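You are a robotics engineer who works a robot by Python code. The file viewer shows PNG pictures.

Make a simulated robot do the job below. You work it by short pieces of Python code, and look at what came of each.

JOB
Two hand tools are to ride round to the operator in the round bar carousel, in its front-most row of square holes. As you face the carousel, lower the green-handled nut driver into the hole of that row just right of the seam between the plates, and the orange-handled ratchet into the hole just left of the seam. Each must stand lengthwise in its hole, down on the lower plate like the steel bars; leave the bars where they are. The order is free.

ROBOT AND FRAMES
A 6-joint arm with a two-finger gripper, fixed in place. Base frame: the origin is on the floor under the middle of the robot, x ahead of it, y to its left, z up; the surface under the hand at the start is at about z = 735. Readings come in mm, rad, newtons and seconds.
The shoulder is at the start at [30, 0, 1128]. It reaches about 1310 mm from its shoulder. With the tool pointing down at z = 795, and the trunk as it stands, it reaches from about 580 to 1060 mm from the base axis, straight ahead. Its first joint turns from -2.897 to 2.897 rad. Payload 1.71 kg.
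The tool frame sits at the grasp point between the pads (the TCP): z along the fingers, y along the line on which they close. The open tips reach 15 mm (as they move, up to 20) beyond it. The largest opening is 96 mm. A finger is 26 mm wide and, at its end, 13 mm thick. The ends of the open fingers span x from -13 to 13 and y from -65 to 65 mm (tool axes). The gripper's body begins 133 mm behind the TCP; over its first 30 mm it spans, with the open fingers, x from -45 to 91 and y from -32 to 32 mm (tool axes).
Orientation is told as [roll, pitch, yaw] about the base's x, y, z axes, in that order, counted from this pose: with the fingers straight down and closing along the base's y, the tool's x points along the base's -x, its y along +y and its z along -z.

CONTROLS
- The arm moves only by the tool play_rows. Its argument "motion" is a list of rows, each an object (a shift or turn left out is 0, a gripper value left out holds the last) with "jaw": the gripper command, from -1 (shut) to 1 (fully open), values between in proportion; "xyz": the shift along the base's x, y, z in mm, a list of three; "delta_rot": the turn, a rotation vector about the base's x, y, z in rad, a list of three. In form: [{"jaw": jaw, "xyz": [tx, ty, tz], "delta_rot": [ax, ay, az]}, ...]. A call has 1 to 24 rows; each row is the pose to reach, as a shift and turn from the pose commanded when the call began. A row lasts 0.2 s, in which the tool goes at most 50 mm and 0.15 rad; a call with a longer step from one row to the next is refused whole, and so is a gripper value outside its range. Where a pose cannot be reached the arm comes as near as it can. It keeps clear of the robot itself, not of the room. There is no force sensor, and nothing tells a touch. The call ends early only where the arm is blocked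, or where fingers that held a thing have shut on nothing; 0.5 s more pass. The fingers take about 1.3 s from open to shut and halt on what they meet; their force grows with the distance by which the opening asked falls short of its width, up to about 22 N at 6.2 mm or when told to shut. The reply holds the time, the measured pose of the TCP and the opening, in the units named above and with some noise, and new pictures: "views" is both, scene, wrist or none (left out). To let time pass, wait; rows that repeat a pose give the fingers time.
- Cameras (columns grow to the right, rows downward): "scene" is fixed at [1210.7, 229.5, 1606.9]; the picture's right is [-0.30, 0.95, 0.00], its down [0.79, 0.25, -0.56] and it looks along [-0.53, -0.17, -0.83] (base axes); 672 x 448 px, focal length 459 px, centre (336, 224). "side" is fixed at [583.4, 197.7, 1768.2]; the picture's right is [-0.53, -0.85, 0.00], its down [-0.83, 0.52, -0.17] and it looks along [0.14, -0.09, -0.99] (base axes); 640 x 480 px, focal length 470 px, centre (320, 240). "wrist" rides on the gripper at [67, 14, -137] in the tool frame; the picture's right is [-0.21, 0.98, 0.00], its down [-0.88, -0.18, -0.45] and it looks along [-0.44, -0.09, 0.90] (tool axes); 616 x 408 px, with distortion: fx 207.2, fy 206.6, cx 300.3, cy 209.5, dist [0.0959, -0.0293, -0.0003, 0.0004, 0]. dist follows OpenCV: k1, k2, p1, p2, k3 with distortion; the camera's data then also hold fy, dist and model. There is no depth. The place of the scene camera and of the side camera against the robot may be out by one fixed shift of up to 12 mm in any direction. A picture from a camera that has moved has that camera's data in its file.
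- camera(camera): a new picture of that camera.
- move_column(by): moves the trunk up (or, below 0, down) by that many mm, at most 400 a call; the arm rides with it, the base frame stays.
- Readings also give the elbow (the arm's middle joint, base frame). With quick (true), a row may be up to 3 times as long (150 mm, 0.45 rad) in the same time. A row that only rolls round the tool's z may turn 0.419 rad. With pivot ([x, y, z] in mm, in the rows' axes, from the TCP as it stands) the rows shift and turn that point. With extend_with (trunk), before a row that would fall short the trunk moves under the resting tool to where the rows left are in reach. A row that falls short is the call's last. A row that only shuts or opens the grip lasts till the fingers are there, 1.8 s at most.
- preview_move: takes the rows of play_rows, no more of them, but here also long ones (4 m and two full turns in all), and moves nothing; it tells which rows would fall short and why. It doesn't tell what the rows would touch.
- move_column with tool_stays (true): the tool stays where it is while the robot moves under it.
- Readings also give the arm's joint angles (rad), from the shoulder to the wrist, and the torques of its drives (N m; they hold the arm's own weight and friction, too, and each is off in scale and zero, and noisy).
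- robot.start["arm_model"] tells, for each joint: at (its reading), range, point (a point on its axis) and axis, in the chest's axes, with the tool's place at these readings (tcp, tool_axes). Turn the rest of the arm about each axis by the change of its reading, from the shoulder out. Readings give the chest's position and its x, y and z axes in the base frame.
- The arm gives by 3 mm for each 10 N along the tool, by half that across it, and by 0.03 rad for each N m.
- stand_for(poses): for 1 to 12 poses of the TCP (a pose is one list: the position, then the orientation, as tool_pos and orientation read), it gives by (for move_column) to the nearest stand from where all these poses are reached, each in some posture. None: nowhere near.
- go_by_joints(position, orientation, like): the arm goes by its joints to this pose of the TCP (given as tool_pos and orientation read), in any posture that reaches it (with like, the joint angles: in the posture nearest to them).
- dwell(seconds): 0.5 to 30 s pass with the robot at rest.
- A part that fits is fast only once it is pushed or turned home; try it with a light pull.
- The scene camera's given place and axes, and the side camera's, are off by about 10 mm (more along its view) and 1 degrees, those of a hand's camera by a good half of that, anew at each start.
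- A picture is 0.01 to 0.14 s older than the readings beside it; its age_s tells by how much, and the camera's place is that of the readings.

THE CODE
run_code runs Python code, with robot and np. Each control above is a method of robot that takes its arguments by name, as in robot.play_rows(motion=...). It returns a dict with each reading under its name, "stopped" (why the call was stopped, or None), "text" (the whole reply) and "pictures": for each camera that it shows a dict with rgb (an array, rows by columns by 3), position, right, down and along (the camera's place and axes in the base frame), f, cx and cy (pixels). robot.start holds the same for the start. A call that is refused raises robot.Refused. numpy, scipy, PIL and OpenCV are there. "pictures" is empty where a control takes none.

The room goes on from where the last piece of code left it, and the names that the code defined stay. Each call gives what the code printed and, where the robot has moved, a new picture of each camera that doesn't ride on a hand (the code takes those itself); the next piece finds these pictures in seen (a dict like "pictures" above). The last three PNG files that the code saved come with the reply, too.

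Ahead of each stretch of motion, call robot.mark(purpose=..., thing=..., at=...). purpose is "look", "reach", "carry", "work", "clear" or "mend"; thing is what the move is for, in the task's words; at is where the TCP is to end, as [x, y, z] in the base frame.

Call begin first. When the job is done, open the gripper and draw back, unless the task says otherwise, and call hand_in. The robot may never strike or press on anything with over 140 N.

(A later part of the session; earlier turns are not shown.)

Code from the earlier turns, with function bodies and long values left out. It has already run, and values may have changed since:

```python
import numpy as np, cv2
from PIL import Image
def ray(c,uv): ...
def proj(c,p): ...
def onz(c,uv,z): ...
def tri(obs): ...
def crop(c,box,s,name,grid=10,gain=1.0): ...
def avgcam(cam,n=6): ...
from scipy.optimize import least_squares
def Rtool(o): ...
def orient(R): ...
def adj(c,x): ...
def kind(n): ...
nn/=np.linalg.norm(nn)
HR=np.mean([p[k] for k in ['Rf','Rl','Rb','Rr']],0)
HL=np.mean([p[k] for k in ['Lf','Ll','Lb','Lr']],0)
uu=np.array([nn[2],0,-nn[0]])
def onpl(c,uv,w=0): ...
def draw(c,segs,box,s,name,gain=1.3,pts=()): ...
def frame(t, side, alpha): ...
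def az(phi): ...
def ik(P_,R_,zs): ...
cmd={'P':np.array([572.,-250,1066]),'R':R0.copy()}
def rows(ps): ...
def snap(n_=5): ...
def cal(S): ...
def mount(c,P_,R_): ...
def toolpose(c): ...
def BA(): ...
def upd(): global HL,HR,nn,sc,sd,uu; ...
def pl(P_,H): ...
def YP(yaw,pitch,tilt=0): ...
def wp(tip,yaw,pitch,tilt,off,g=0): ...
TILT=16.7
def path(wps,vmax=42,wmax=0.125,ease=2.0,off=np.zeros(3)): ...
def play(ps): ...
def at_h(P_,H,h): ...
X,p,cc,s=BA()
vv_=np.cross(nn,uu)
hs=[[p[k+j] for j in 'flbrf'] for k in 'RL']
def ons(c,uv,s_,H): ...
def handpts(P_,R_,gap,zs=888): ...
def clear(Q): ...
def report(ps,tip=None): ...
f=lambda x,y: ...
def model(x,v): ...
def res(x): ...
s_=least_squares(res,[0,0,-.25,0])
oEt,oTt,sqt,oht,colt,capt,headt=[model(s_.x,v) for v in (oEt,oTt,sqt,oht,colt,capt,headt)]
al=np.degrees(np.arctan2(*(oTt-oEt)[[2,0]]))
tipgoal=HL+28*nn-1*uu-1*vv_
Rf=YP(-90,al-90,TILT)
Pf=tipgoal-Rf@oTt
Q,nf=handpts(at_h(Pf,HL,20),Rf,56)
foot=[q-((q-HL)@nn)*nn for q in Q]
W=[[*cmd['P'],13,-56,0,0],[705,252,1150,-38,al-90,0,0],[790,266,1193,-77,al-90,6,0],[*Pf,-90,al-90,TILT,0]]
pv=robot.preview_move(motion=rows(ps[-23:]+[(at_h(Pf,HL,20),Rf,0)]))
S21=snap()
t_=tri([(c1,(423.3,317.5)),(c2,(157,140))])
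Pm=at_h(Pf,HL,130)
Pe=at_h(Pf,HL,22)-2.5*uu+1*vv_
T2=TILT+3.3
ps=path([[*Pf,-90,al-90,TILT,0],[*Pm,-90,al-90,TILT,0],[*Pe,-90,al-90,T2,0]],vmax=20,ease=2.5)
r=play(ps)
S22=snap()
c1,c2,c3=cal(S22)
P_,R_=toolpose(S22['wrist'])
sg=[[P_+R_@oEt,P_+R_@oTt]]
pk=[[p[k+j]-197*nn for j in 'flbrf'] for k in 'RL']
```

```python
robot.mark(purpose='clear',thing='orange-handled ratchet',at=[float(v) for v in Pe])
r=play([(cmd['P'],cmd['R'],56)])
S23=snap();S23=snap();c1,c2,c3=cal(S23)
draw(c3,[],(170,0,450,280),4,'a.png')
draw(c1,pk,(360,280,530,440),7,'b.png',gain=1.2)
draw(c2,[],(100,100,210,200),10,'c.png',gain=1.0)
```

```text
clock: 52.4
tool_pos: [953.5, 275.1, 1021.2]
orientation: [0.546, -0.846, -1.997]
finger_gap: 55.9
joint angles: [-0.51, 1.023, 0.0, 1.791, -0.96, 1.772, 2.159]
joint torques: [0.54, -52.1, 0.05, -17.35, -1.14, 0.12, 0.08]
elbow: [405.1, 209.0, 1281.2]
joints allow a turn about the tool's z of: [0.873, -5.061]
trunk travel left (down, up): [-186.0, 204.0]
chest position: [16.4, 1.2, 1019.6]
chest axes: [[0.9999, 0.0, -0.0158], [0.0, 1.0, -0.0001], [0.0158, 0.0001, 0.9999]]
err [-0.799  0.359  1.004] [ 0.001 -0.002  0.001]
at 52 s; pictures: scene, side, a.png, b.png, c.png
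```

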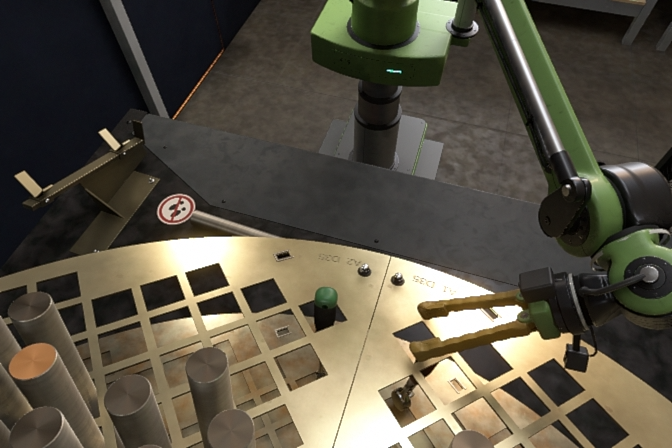

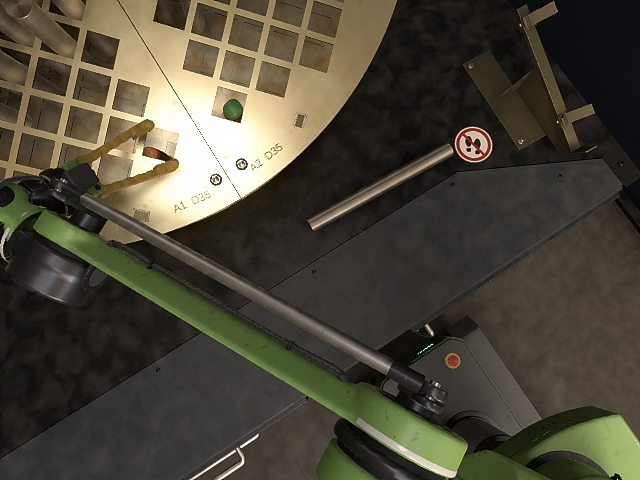

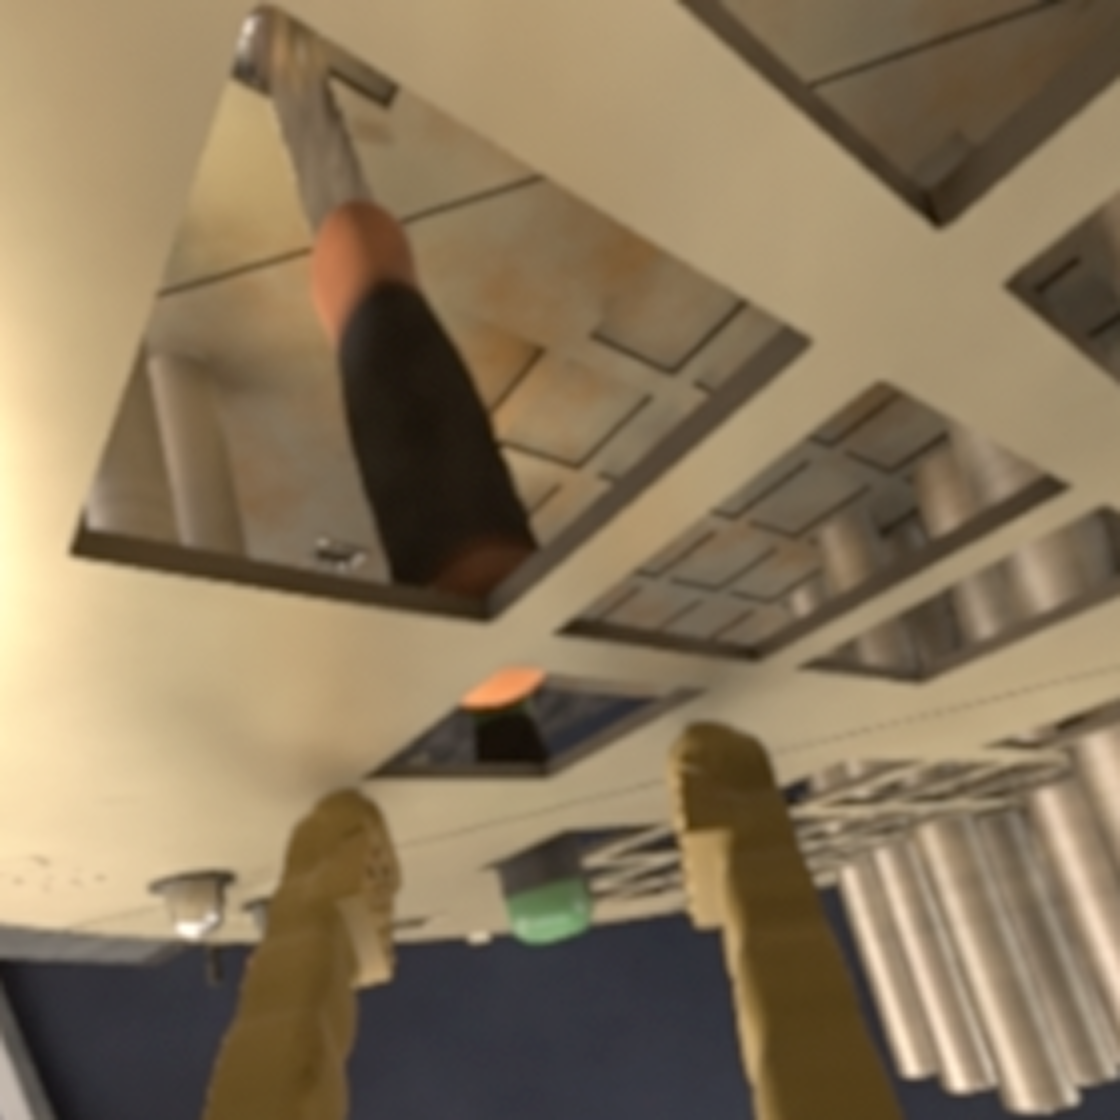

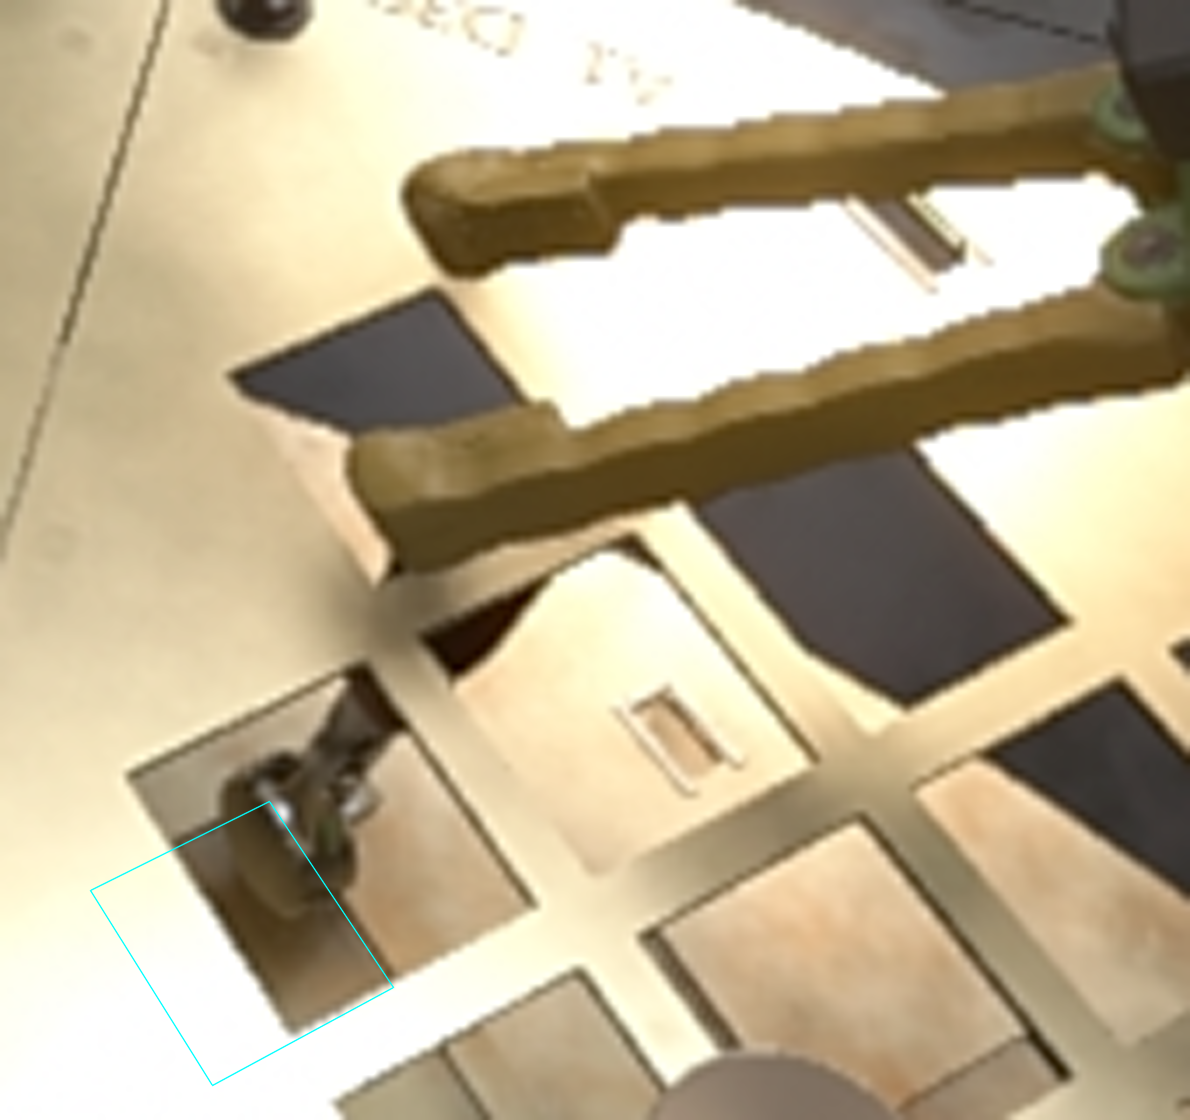

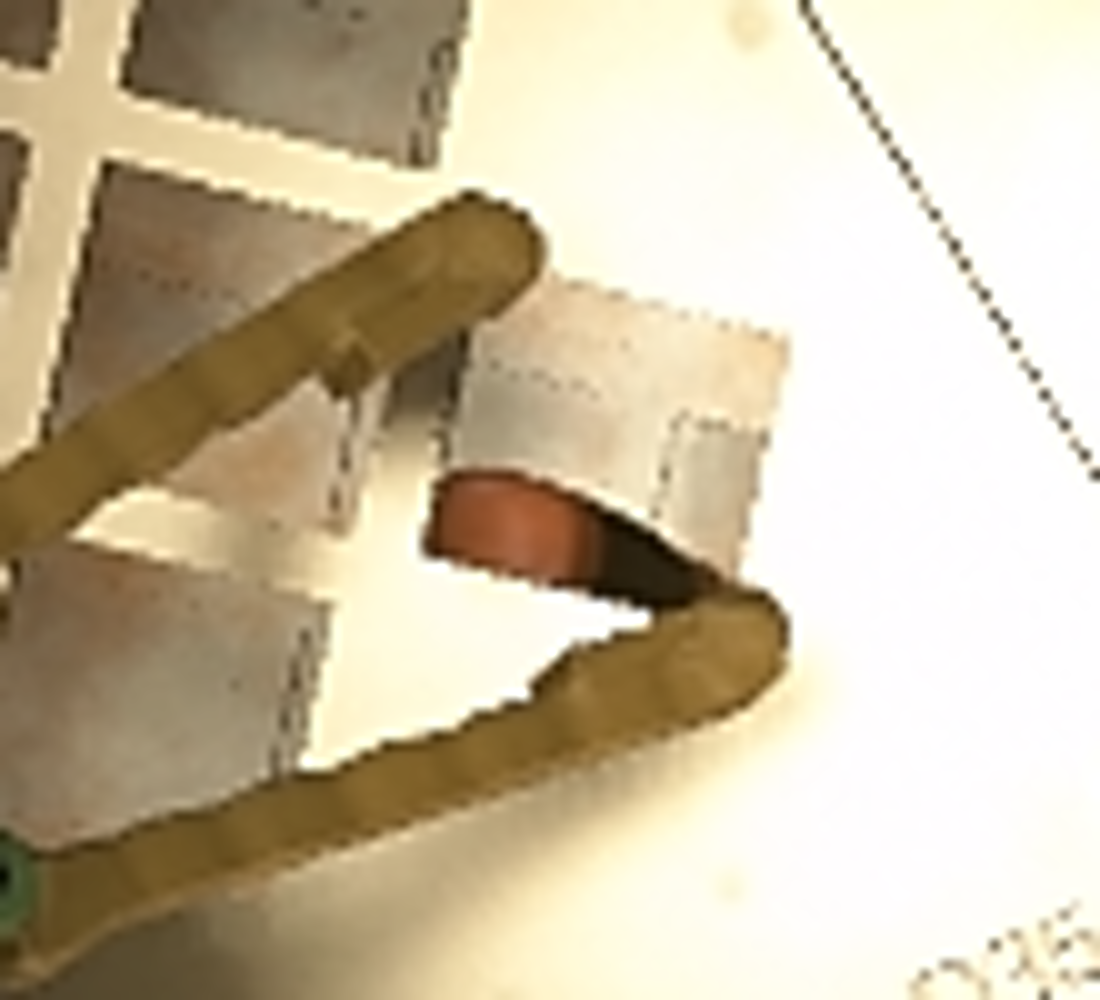

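```python
S24=snap();print([np.abs(S24[k]['rgb'].astype(int)-S23[k]['rgb']).max() for k in ['scene','side','wrist']])
fw=lambda x,y:np.array((170+x/4-0.5,y/4-0.5))
def W_(q): return HL+q[0]*uu+q[1]*vv_+q[2]*nn
def pose(x):
    Hc=W_(x[:3]);d=x[3]*uu+x[4]*vv_+nn;d/=np.linalg.norm(d);return Hc,d
dcol=(headt-colt)@((oTt-oEt)/206)
def res(x):
    Hc,d=pose(x)
    return np.r_[proj(c1,Hc)-(400.6,398.7),proj(c3,Hc+dcol*d)-fw(362,262),proj(c2,Hc+179*d)-(151.3,153.5),(proj(c3,Hc+170*d)-fw(467,590))[0]]
s2=least_squares(res,[-12,0,-183,0,.1]);Hc,d=pose(s2.x);print(s2.x,s2.fun,dcol)
print('head',pl(Hc,HL),'bottom',pl(Hc-18*d,HL),'top',pl(Hc+187.5*d,HL),'lean',np.degrees(np.arccos(d@nn)))
crop(S24['wrist'],(250,130,360,220),11,'a.png',gain=1.3)
crop(S24['side'],(135,125,185,170),20,'b.png',gain=1.0,grid=5)
crop(S24['scene'],(375,360,445,430),14,'c.png',gain=1.5,grid=5)
```

```text
[np.int64(3), np.int64(3), np.int64(11)]
[ -19.45     4.791 -186.776    0.095    0.1  ] [-0.513  1.77  -1.576  0.709 -0.855 -0.915  0.247] 87.41022860194349
head [ -19.5    4.8 -186.8] bottom [ -21.1    3.  -204.6] top [-1.9 23.3 -1. ] lean 7.818655939978384
at 52 s; pictures: a.png, b.png, c.png
```

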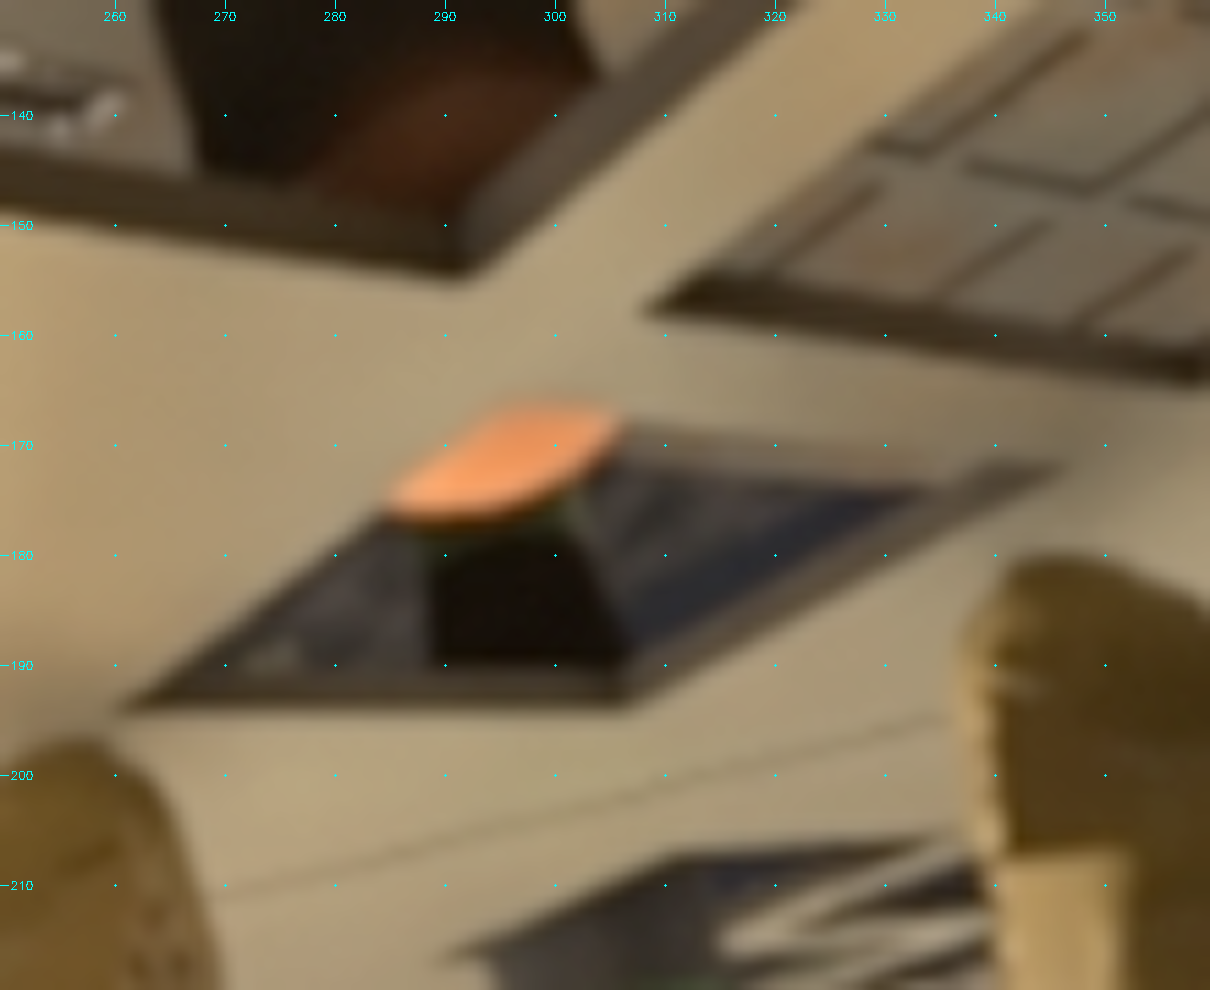

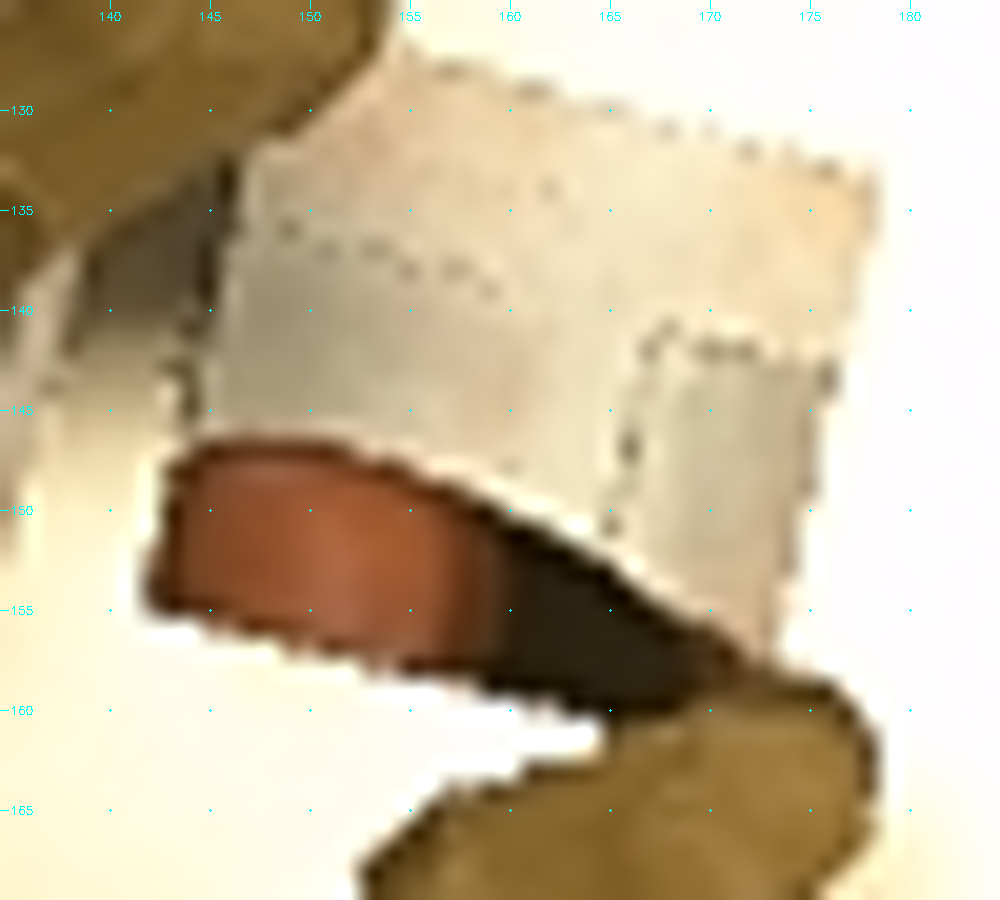

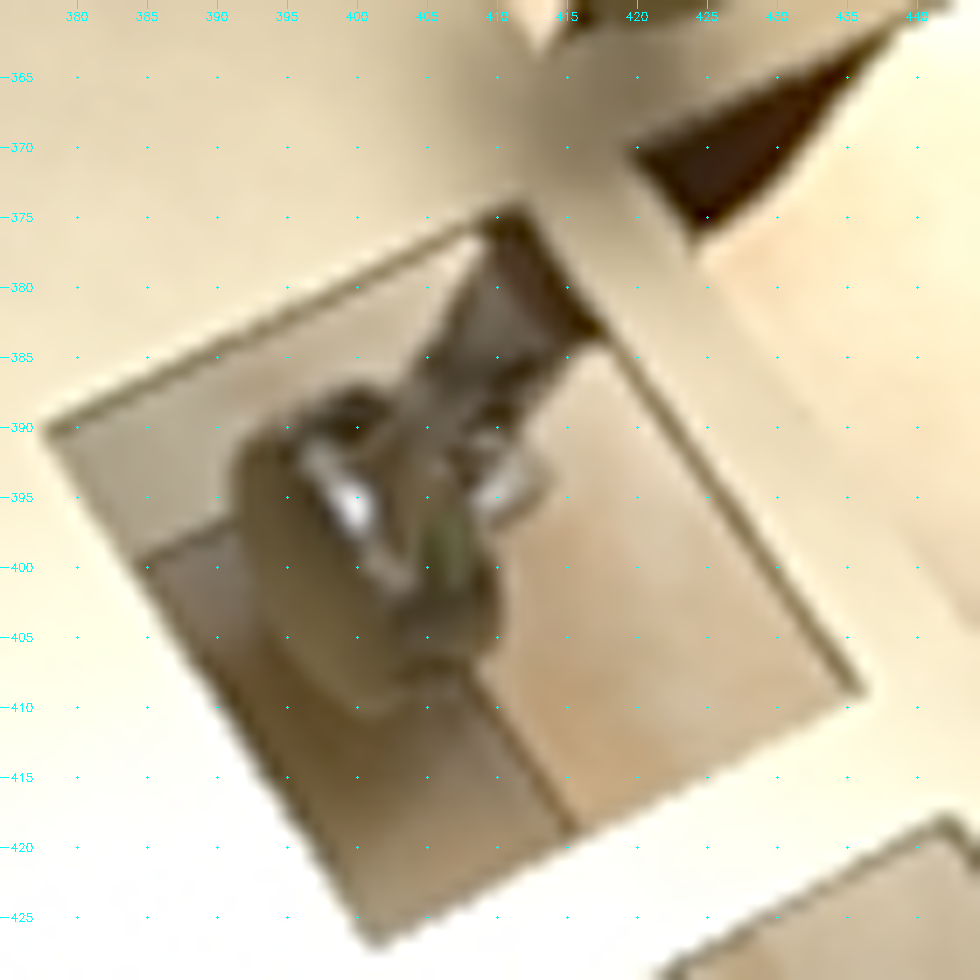

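```python
Pb=cmd['P']+125*nn-130*uu+25*vv_
robot.mark(purpose='clear',thing='orange-handled ratchet',at=[float(v) for v in Pb])
ps=path([[*cmd['P'],-90,al-90,T2,56],[*(cmd['P']+45*nn-12*uu+8*vv_),-90,al-90,T2-1,70],[*Pb,-88,al-90,TILT,96]],vmax=35,ease=2)
r=play(ps)
S25=snap(8)
def cen(S):
    im=S['side']['rgb'][140:165,138:165].astype(float);m=np.clip((im[...,0]-im[...,1])/(im[...,0]+1)-0.25,0,None)*(im[...,0]>70)
    yy,xx=np.mgrid[140:165,138:165];return (m*xx).sum()/m.sum(),(m*yy).sum()/m.sum(),(m>0).sum()
print(cen(S24),cen(S25))
a=draw(cal(S24)[1],[],(130,120,190,170),11,None,gain=1);b=draw(cal(S25)[1],[],(130,120,190,170),11,None,gain=1)
Image.fromarray(np.hstack([a,b])).save('a.png')
crop(S25['scene'],(270,270,480,440),6,'b.png',grid=0)
crop(S25['wrist'],(200,0,616,250),3,'c.png',grid=0)
```

```text
clock: 54.5
tool_pos: [794.9, 299.9, 1102.6]
orientation: [0.474, -0.877, -1.91]
finger_gap: 94.8
joint angles: [-0.625, 0.691, 0.0, 1.892, -0.937, 1.871, 2.164]
joint torques: [0.39, -42.63, -0.07, -17.28, -1.04, 0.19, -0.06]
elbow: [288.4, 184.4, 1405.0]
joints allow a turn about the tool's z of: [0.873, -5.061]
trunk travel left (down, up): [-186.0, 204.0]
chest position: [16.5, 1.1, 1019.6]
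chest axes: [[0.9999, 0.0, -0.0159], [0.0, 1.0, 0.0], [0.0159, 0.0, 0.9999]]
err [ 0.973  0.313 -0.14 ] [ 0.001 -0.005  0.   ]
(np.float64(151.0991301143277), np.float64(152.0900365037693), np.int64(156)) (np.float64(151.3351825687784), np.float64(152.15684890863875), np.int64(162))
at 54 s; pictures: scene, side, a.png, b.png, c.png
```

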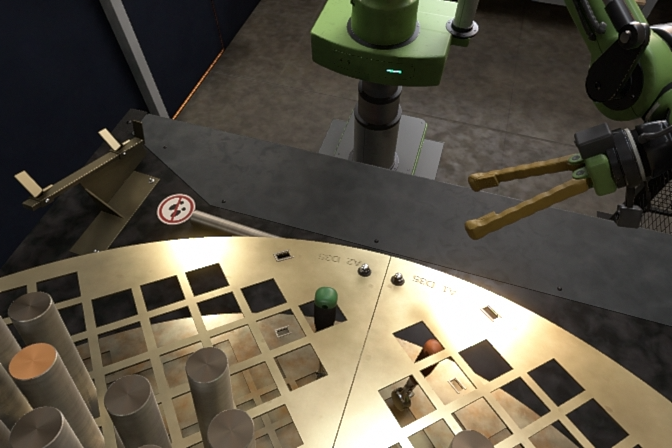

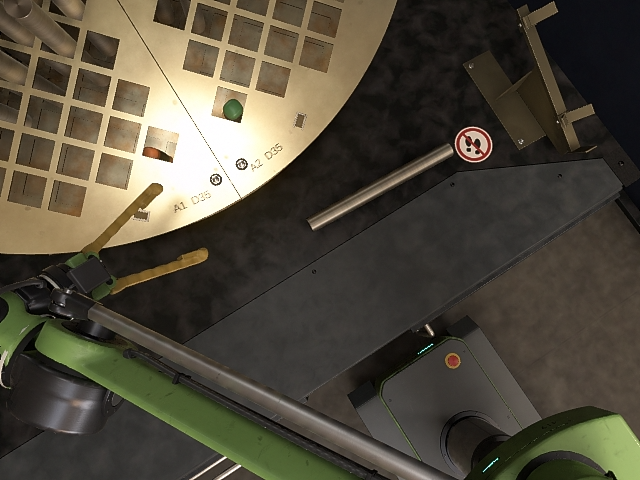

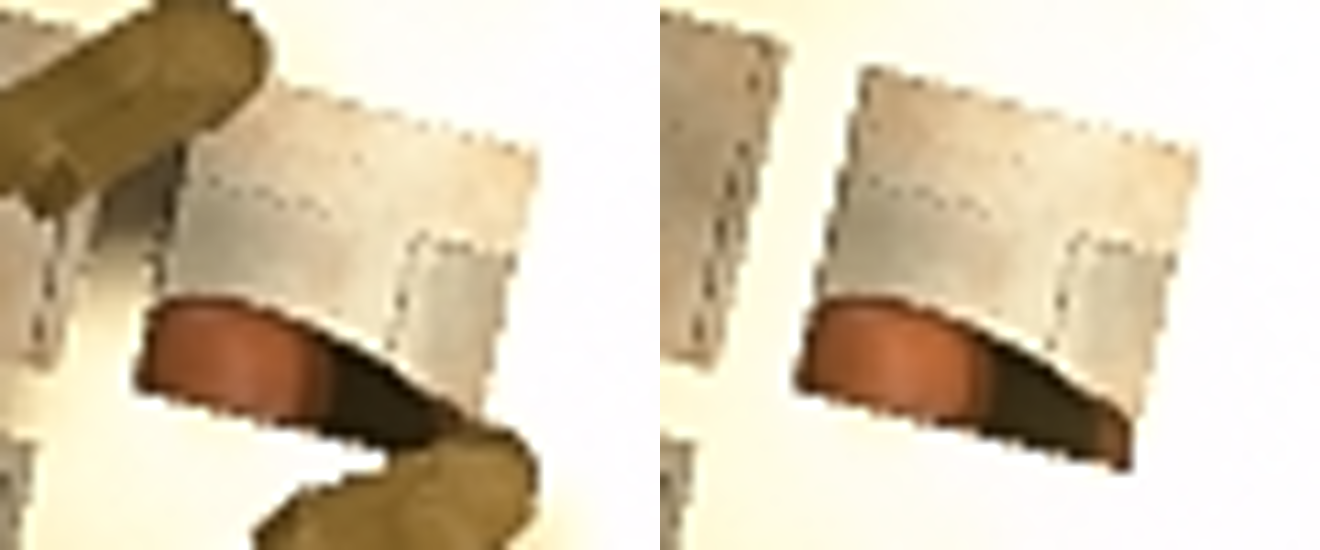

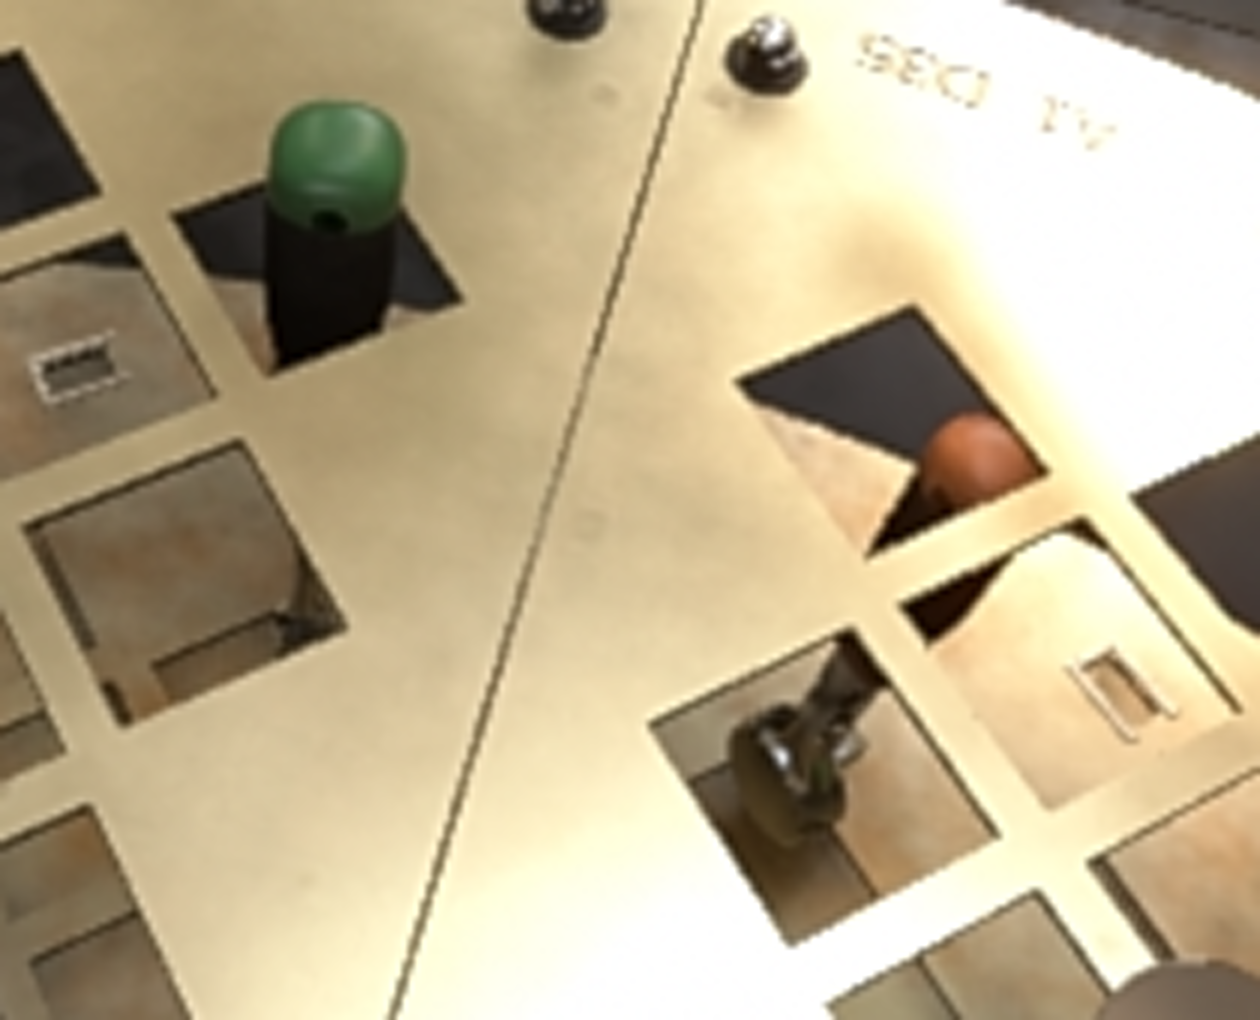

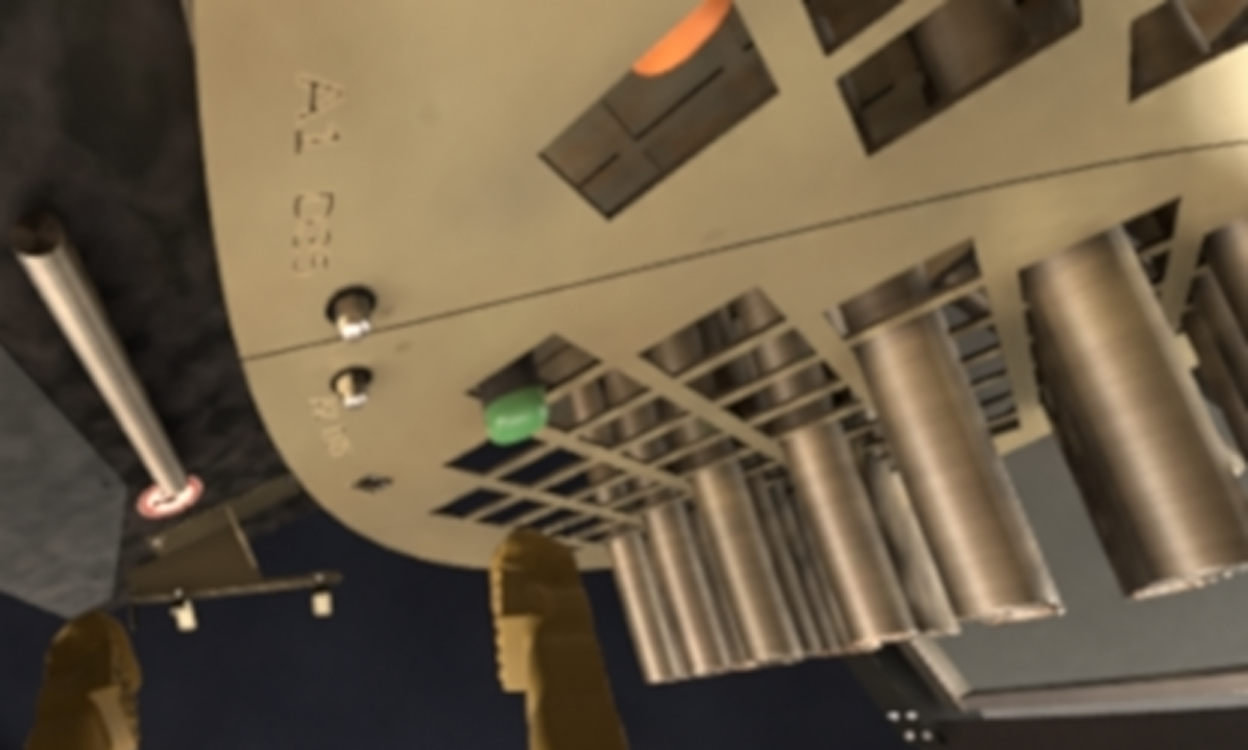

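```python
r=robot.dwell(seconds=4)
S26=snap(8);print(cen(S25),cen(S26))
print(np.abs(S26['scene']['rgb'].astype(int)-S25['scene']['rgb'])[270:440,270:480].max(),np.abs(S26['side']['rgb'].astype(int)-S25['side']['rgb'])[80:170,130:260].max())
```

```text
(np.float64(151.3351825687784), np.float64(152.15684890863875), np.int64(162)) (np.float64(151.3336827112514), np.float64(152.16230168260248), np.int64(163))
3 3
at 58 s; pictures: scene, side
```

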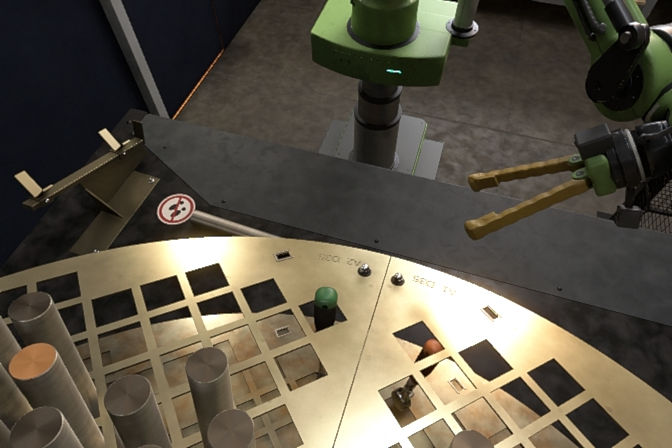

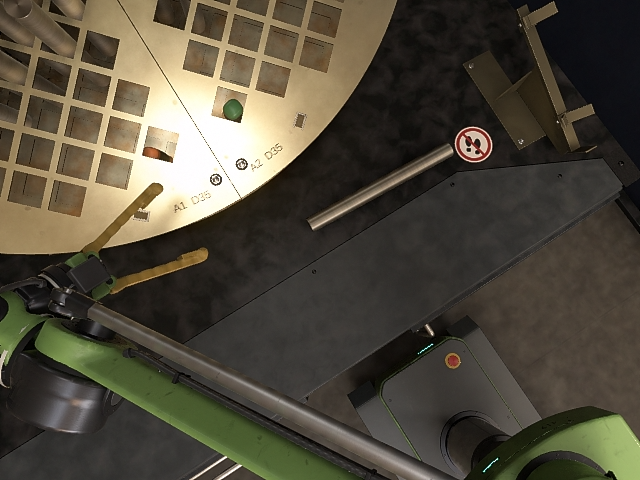

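Request:
hand_in()

```text
Handed in.
```

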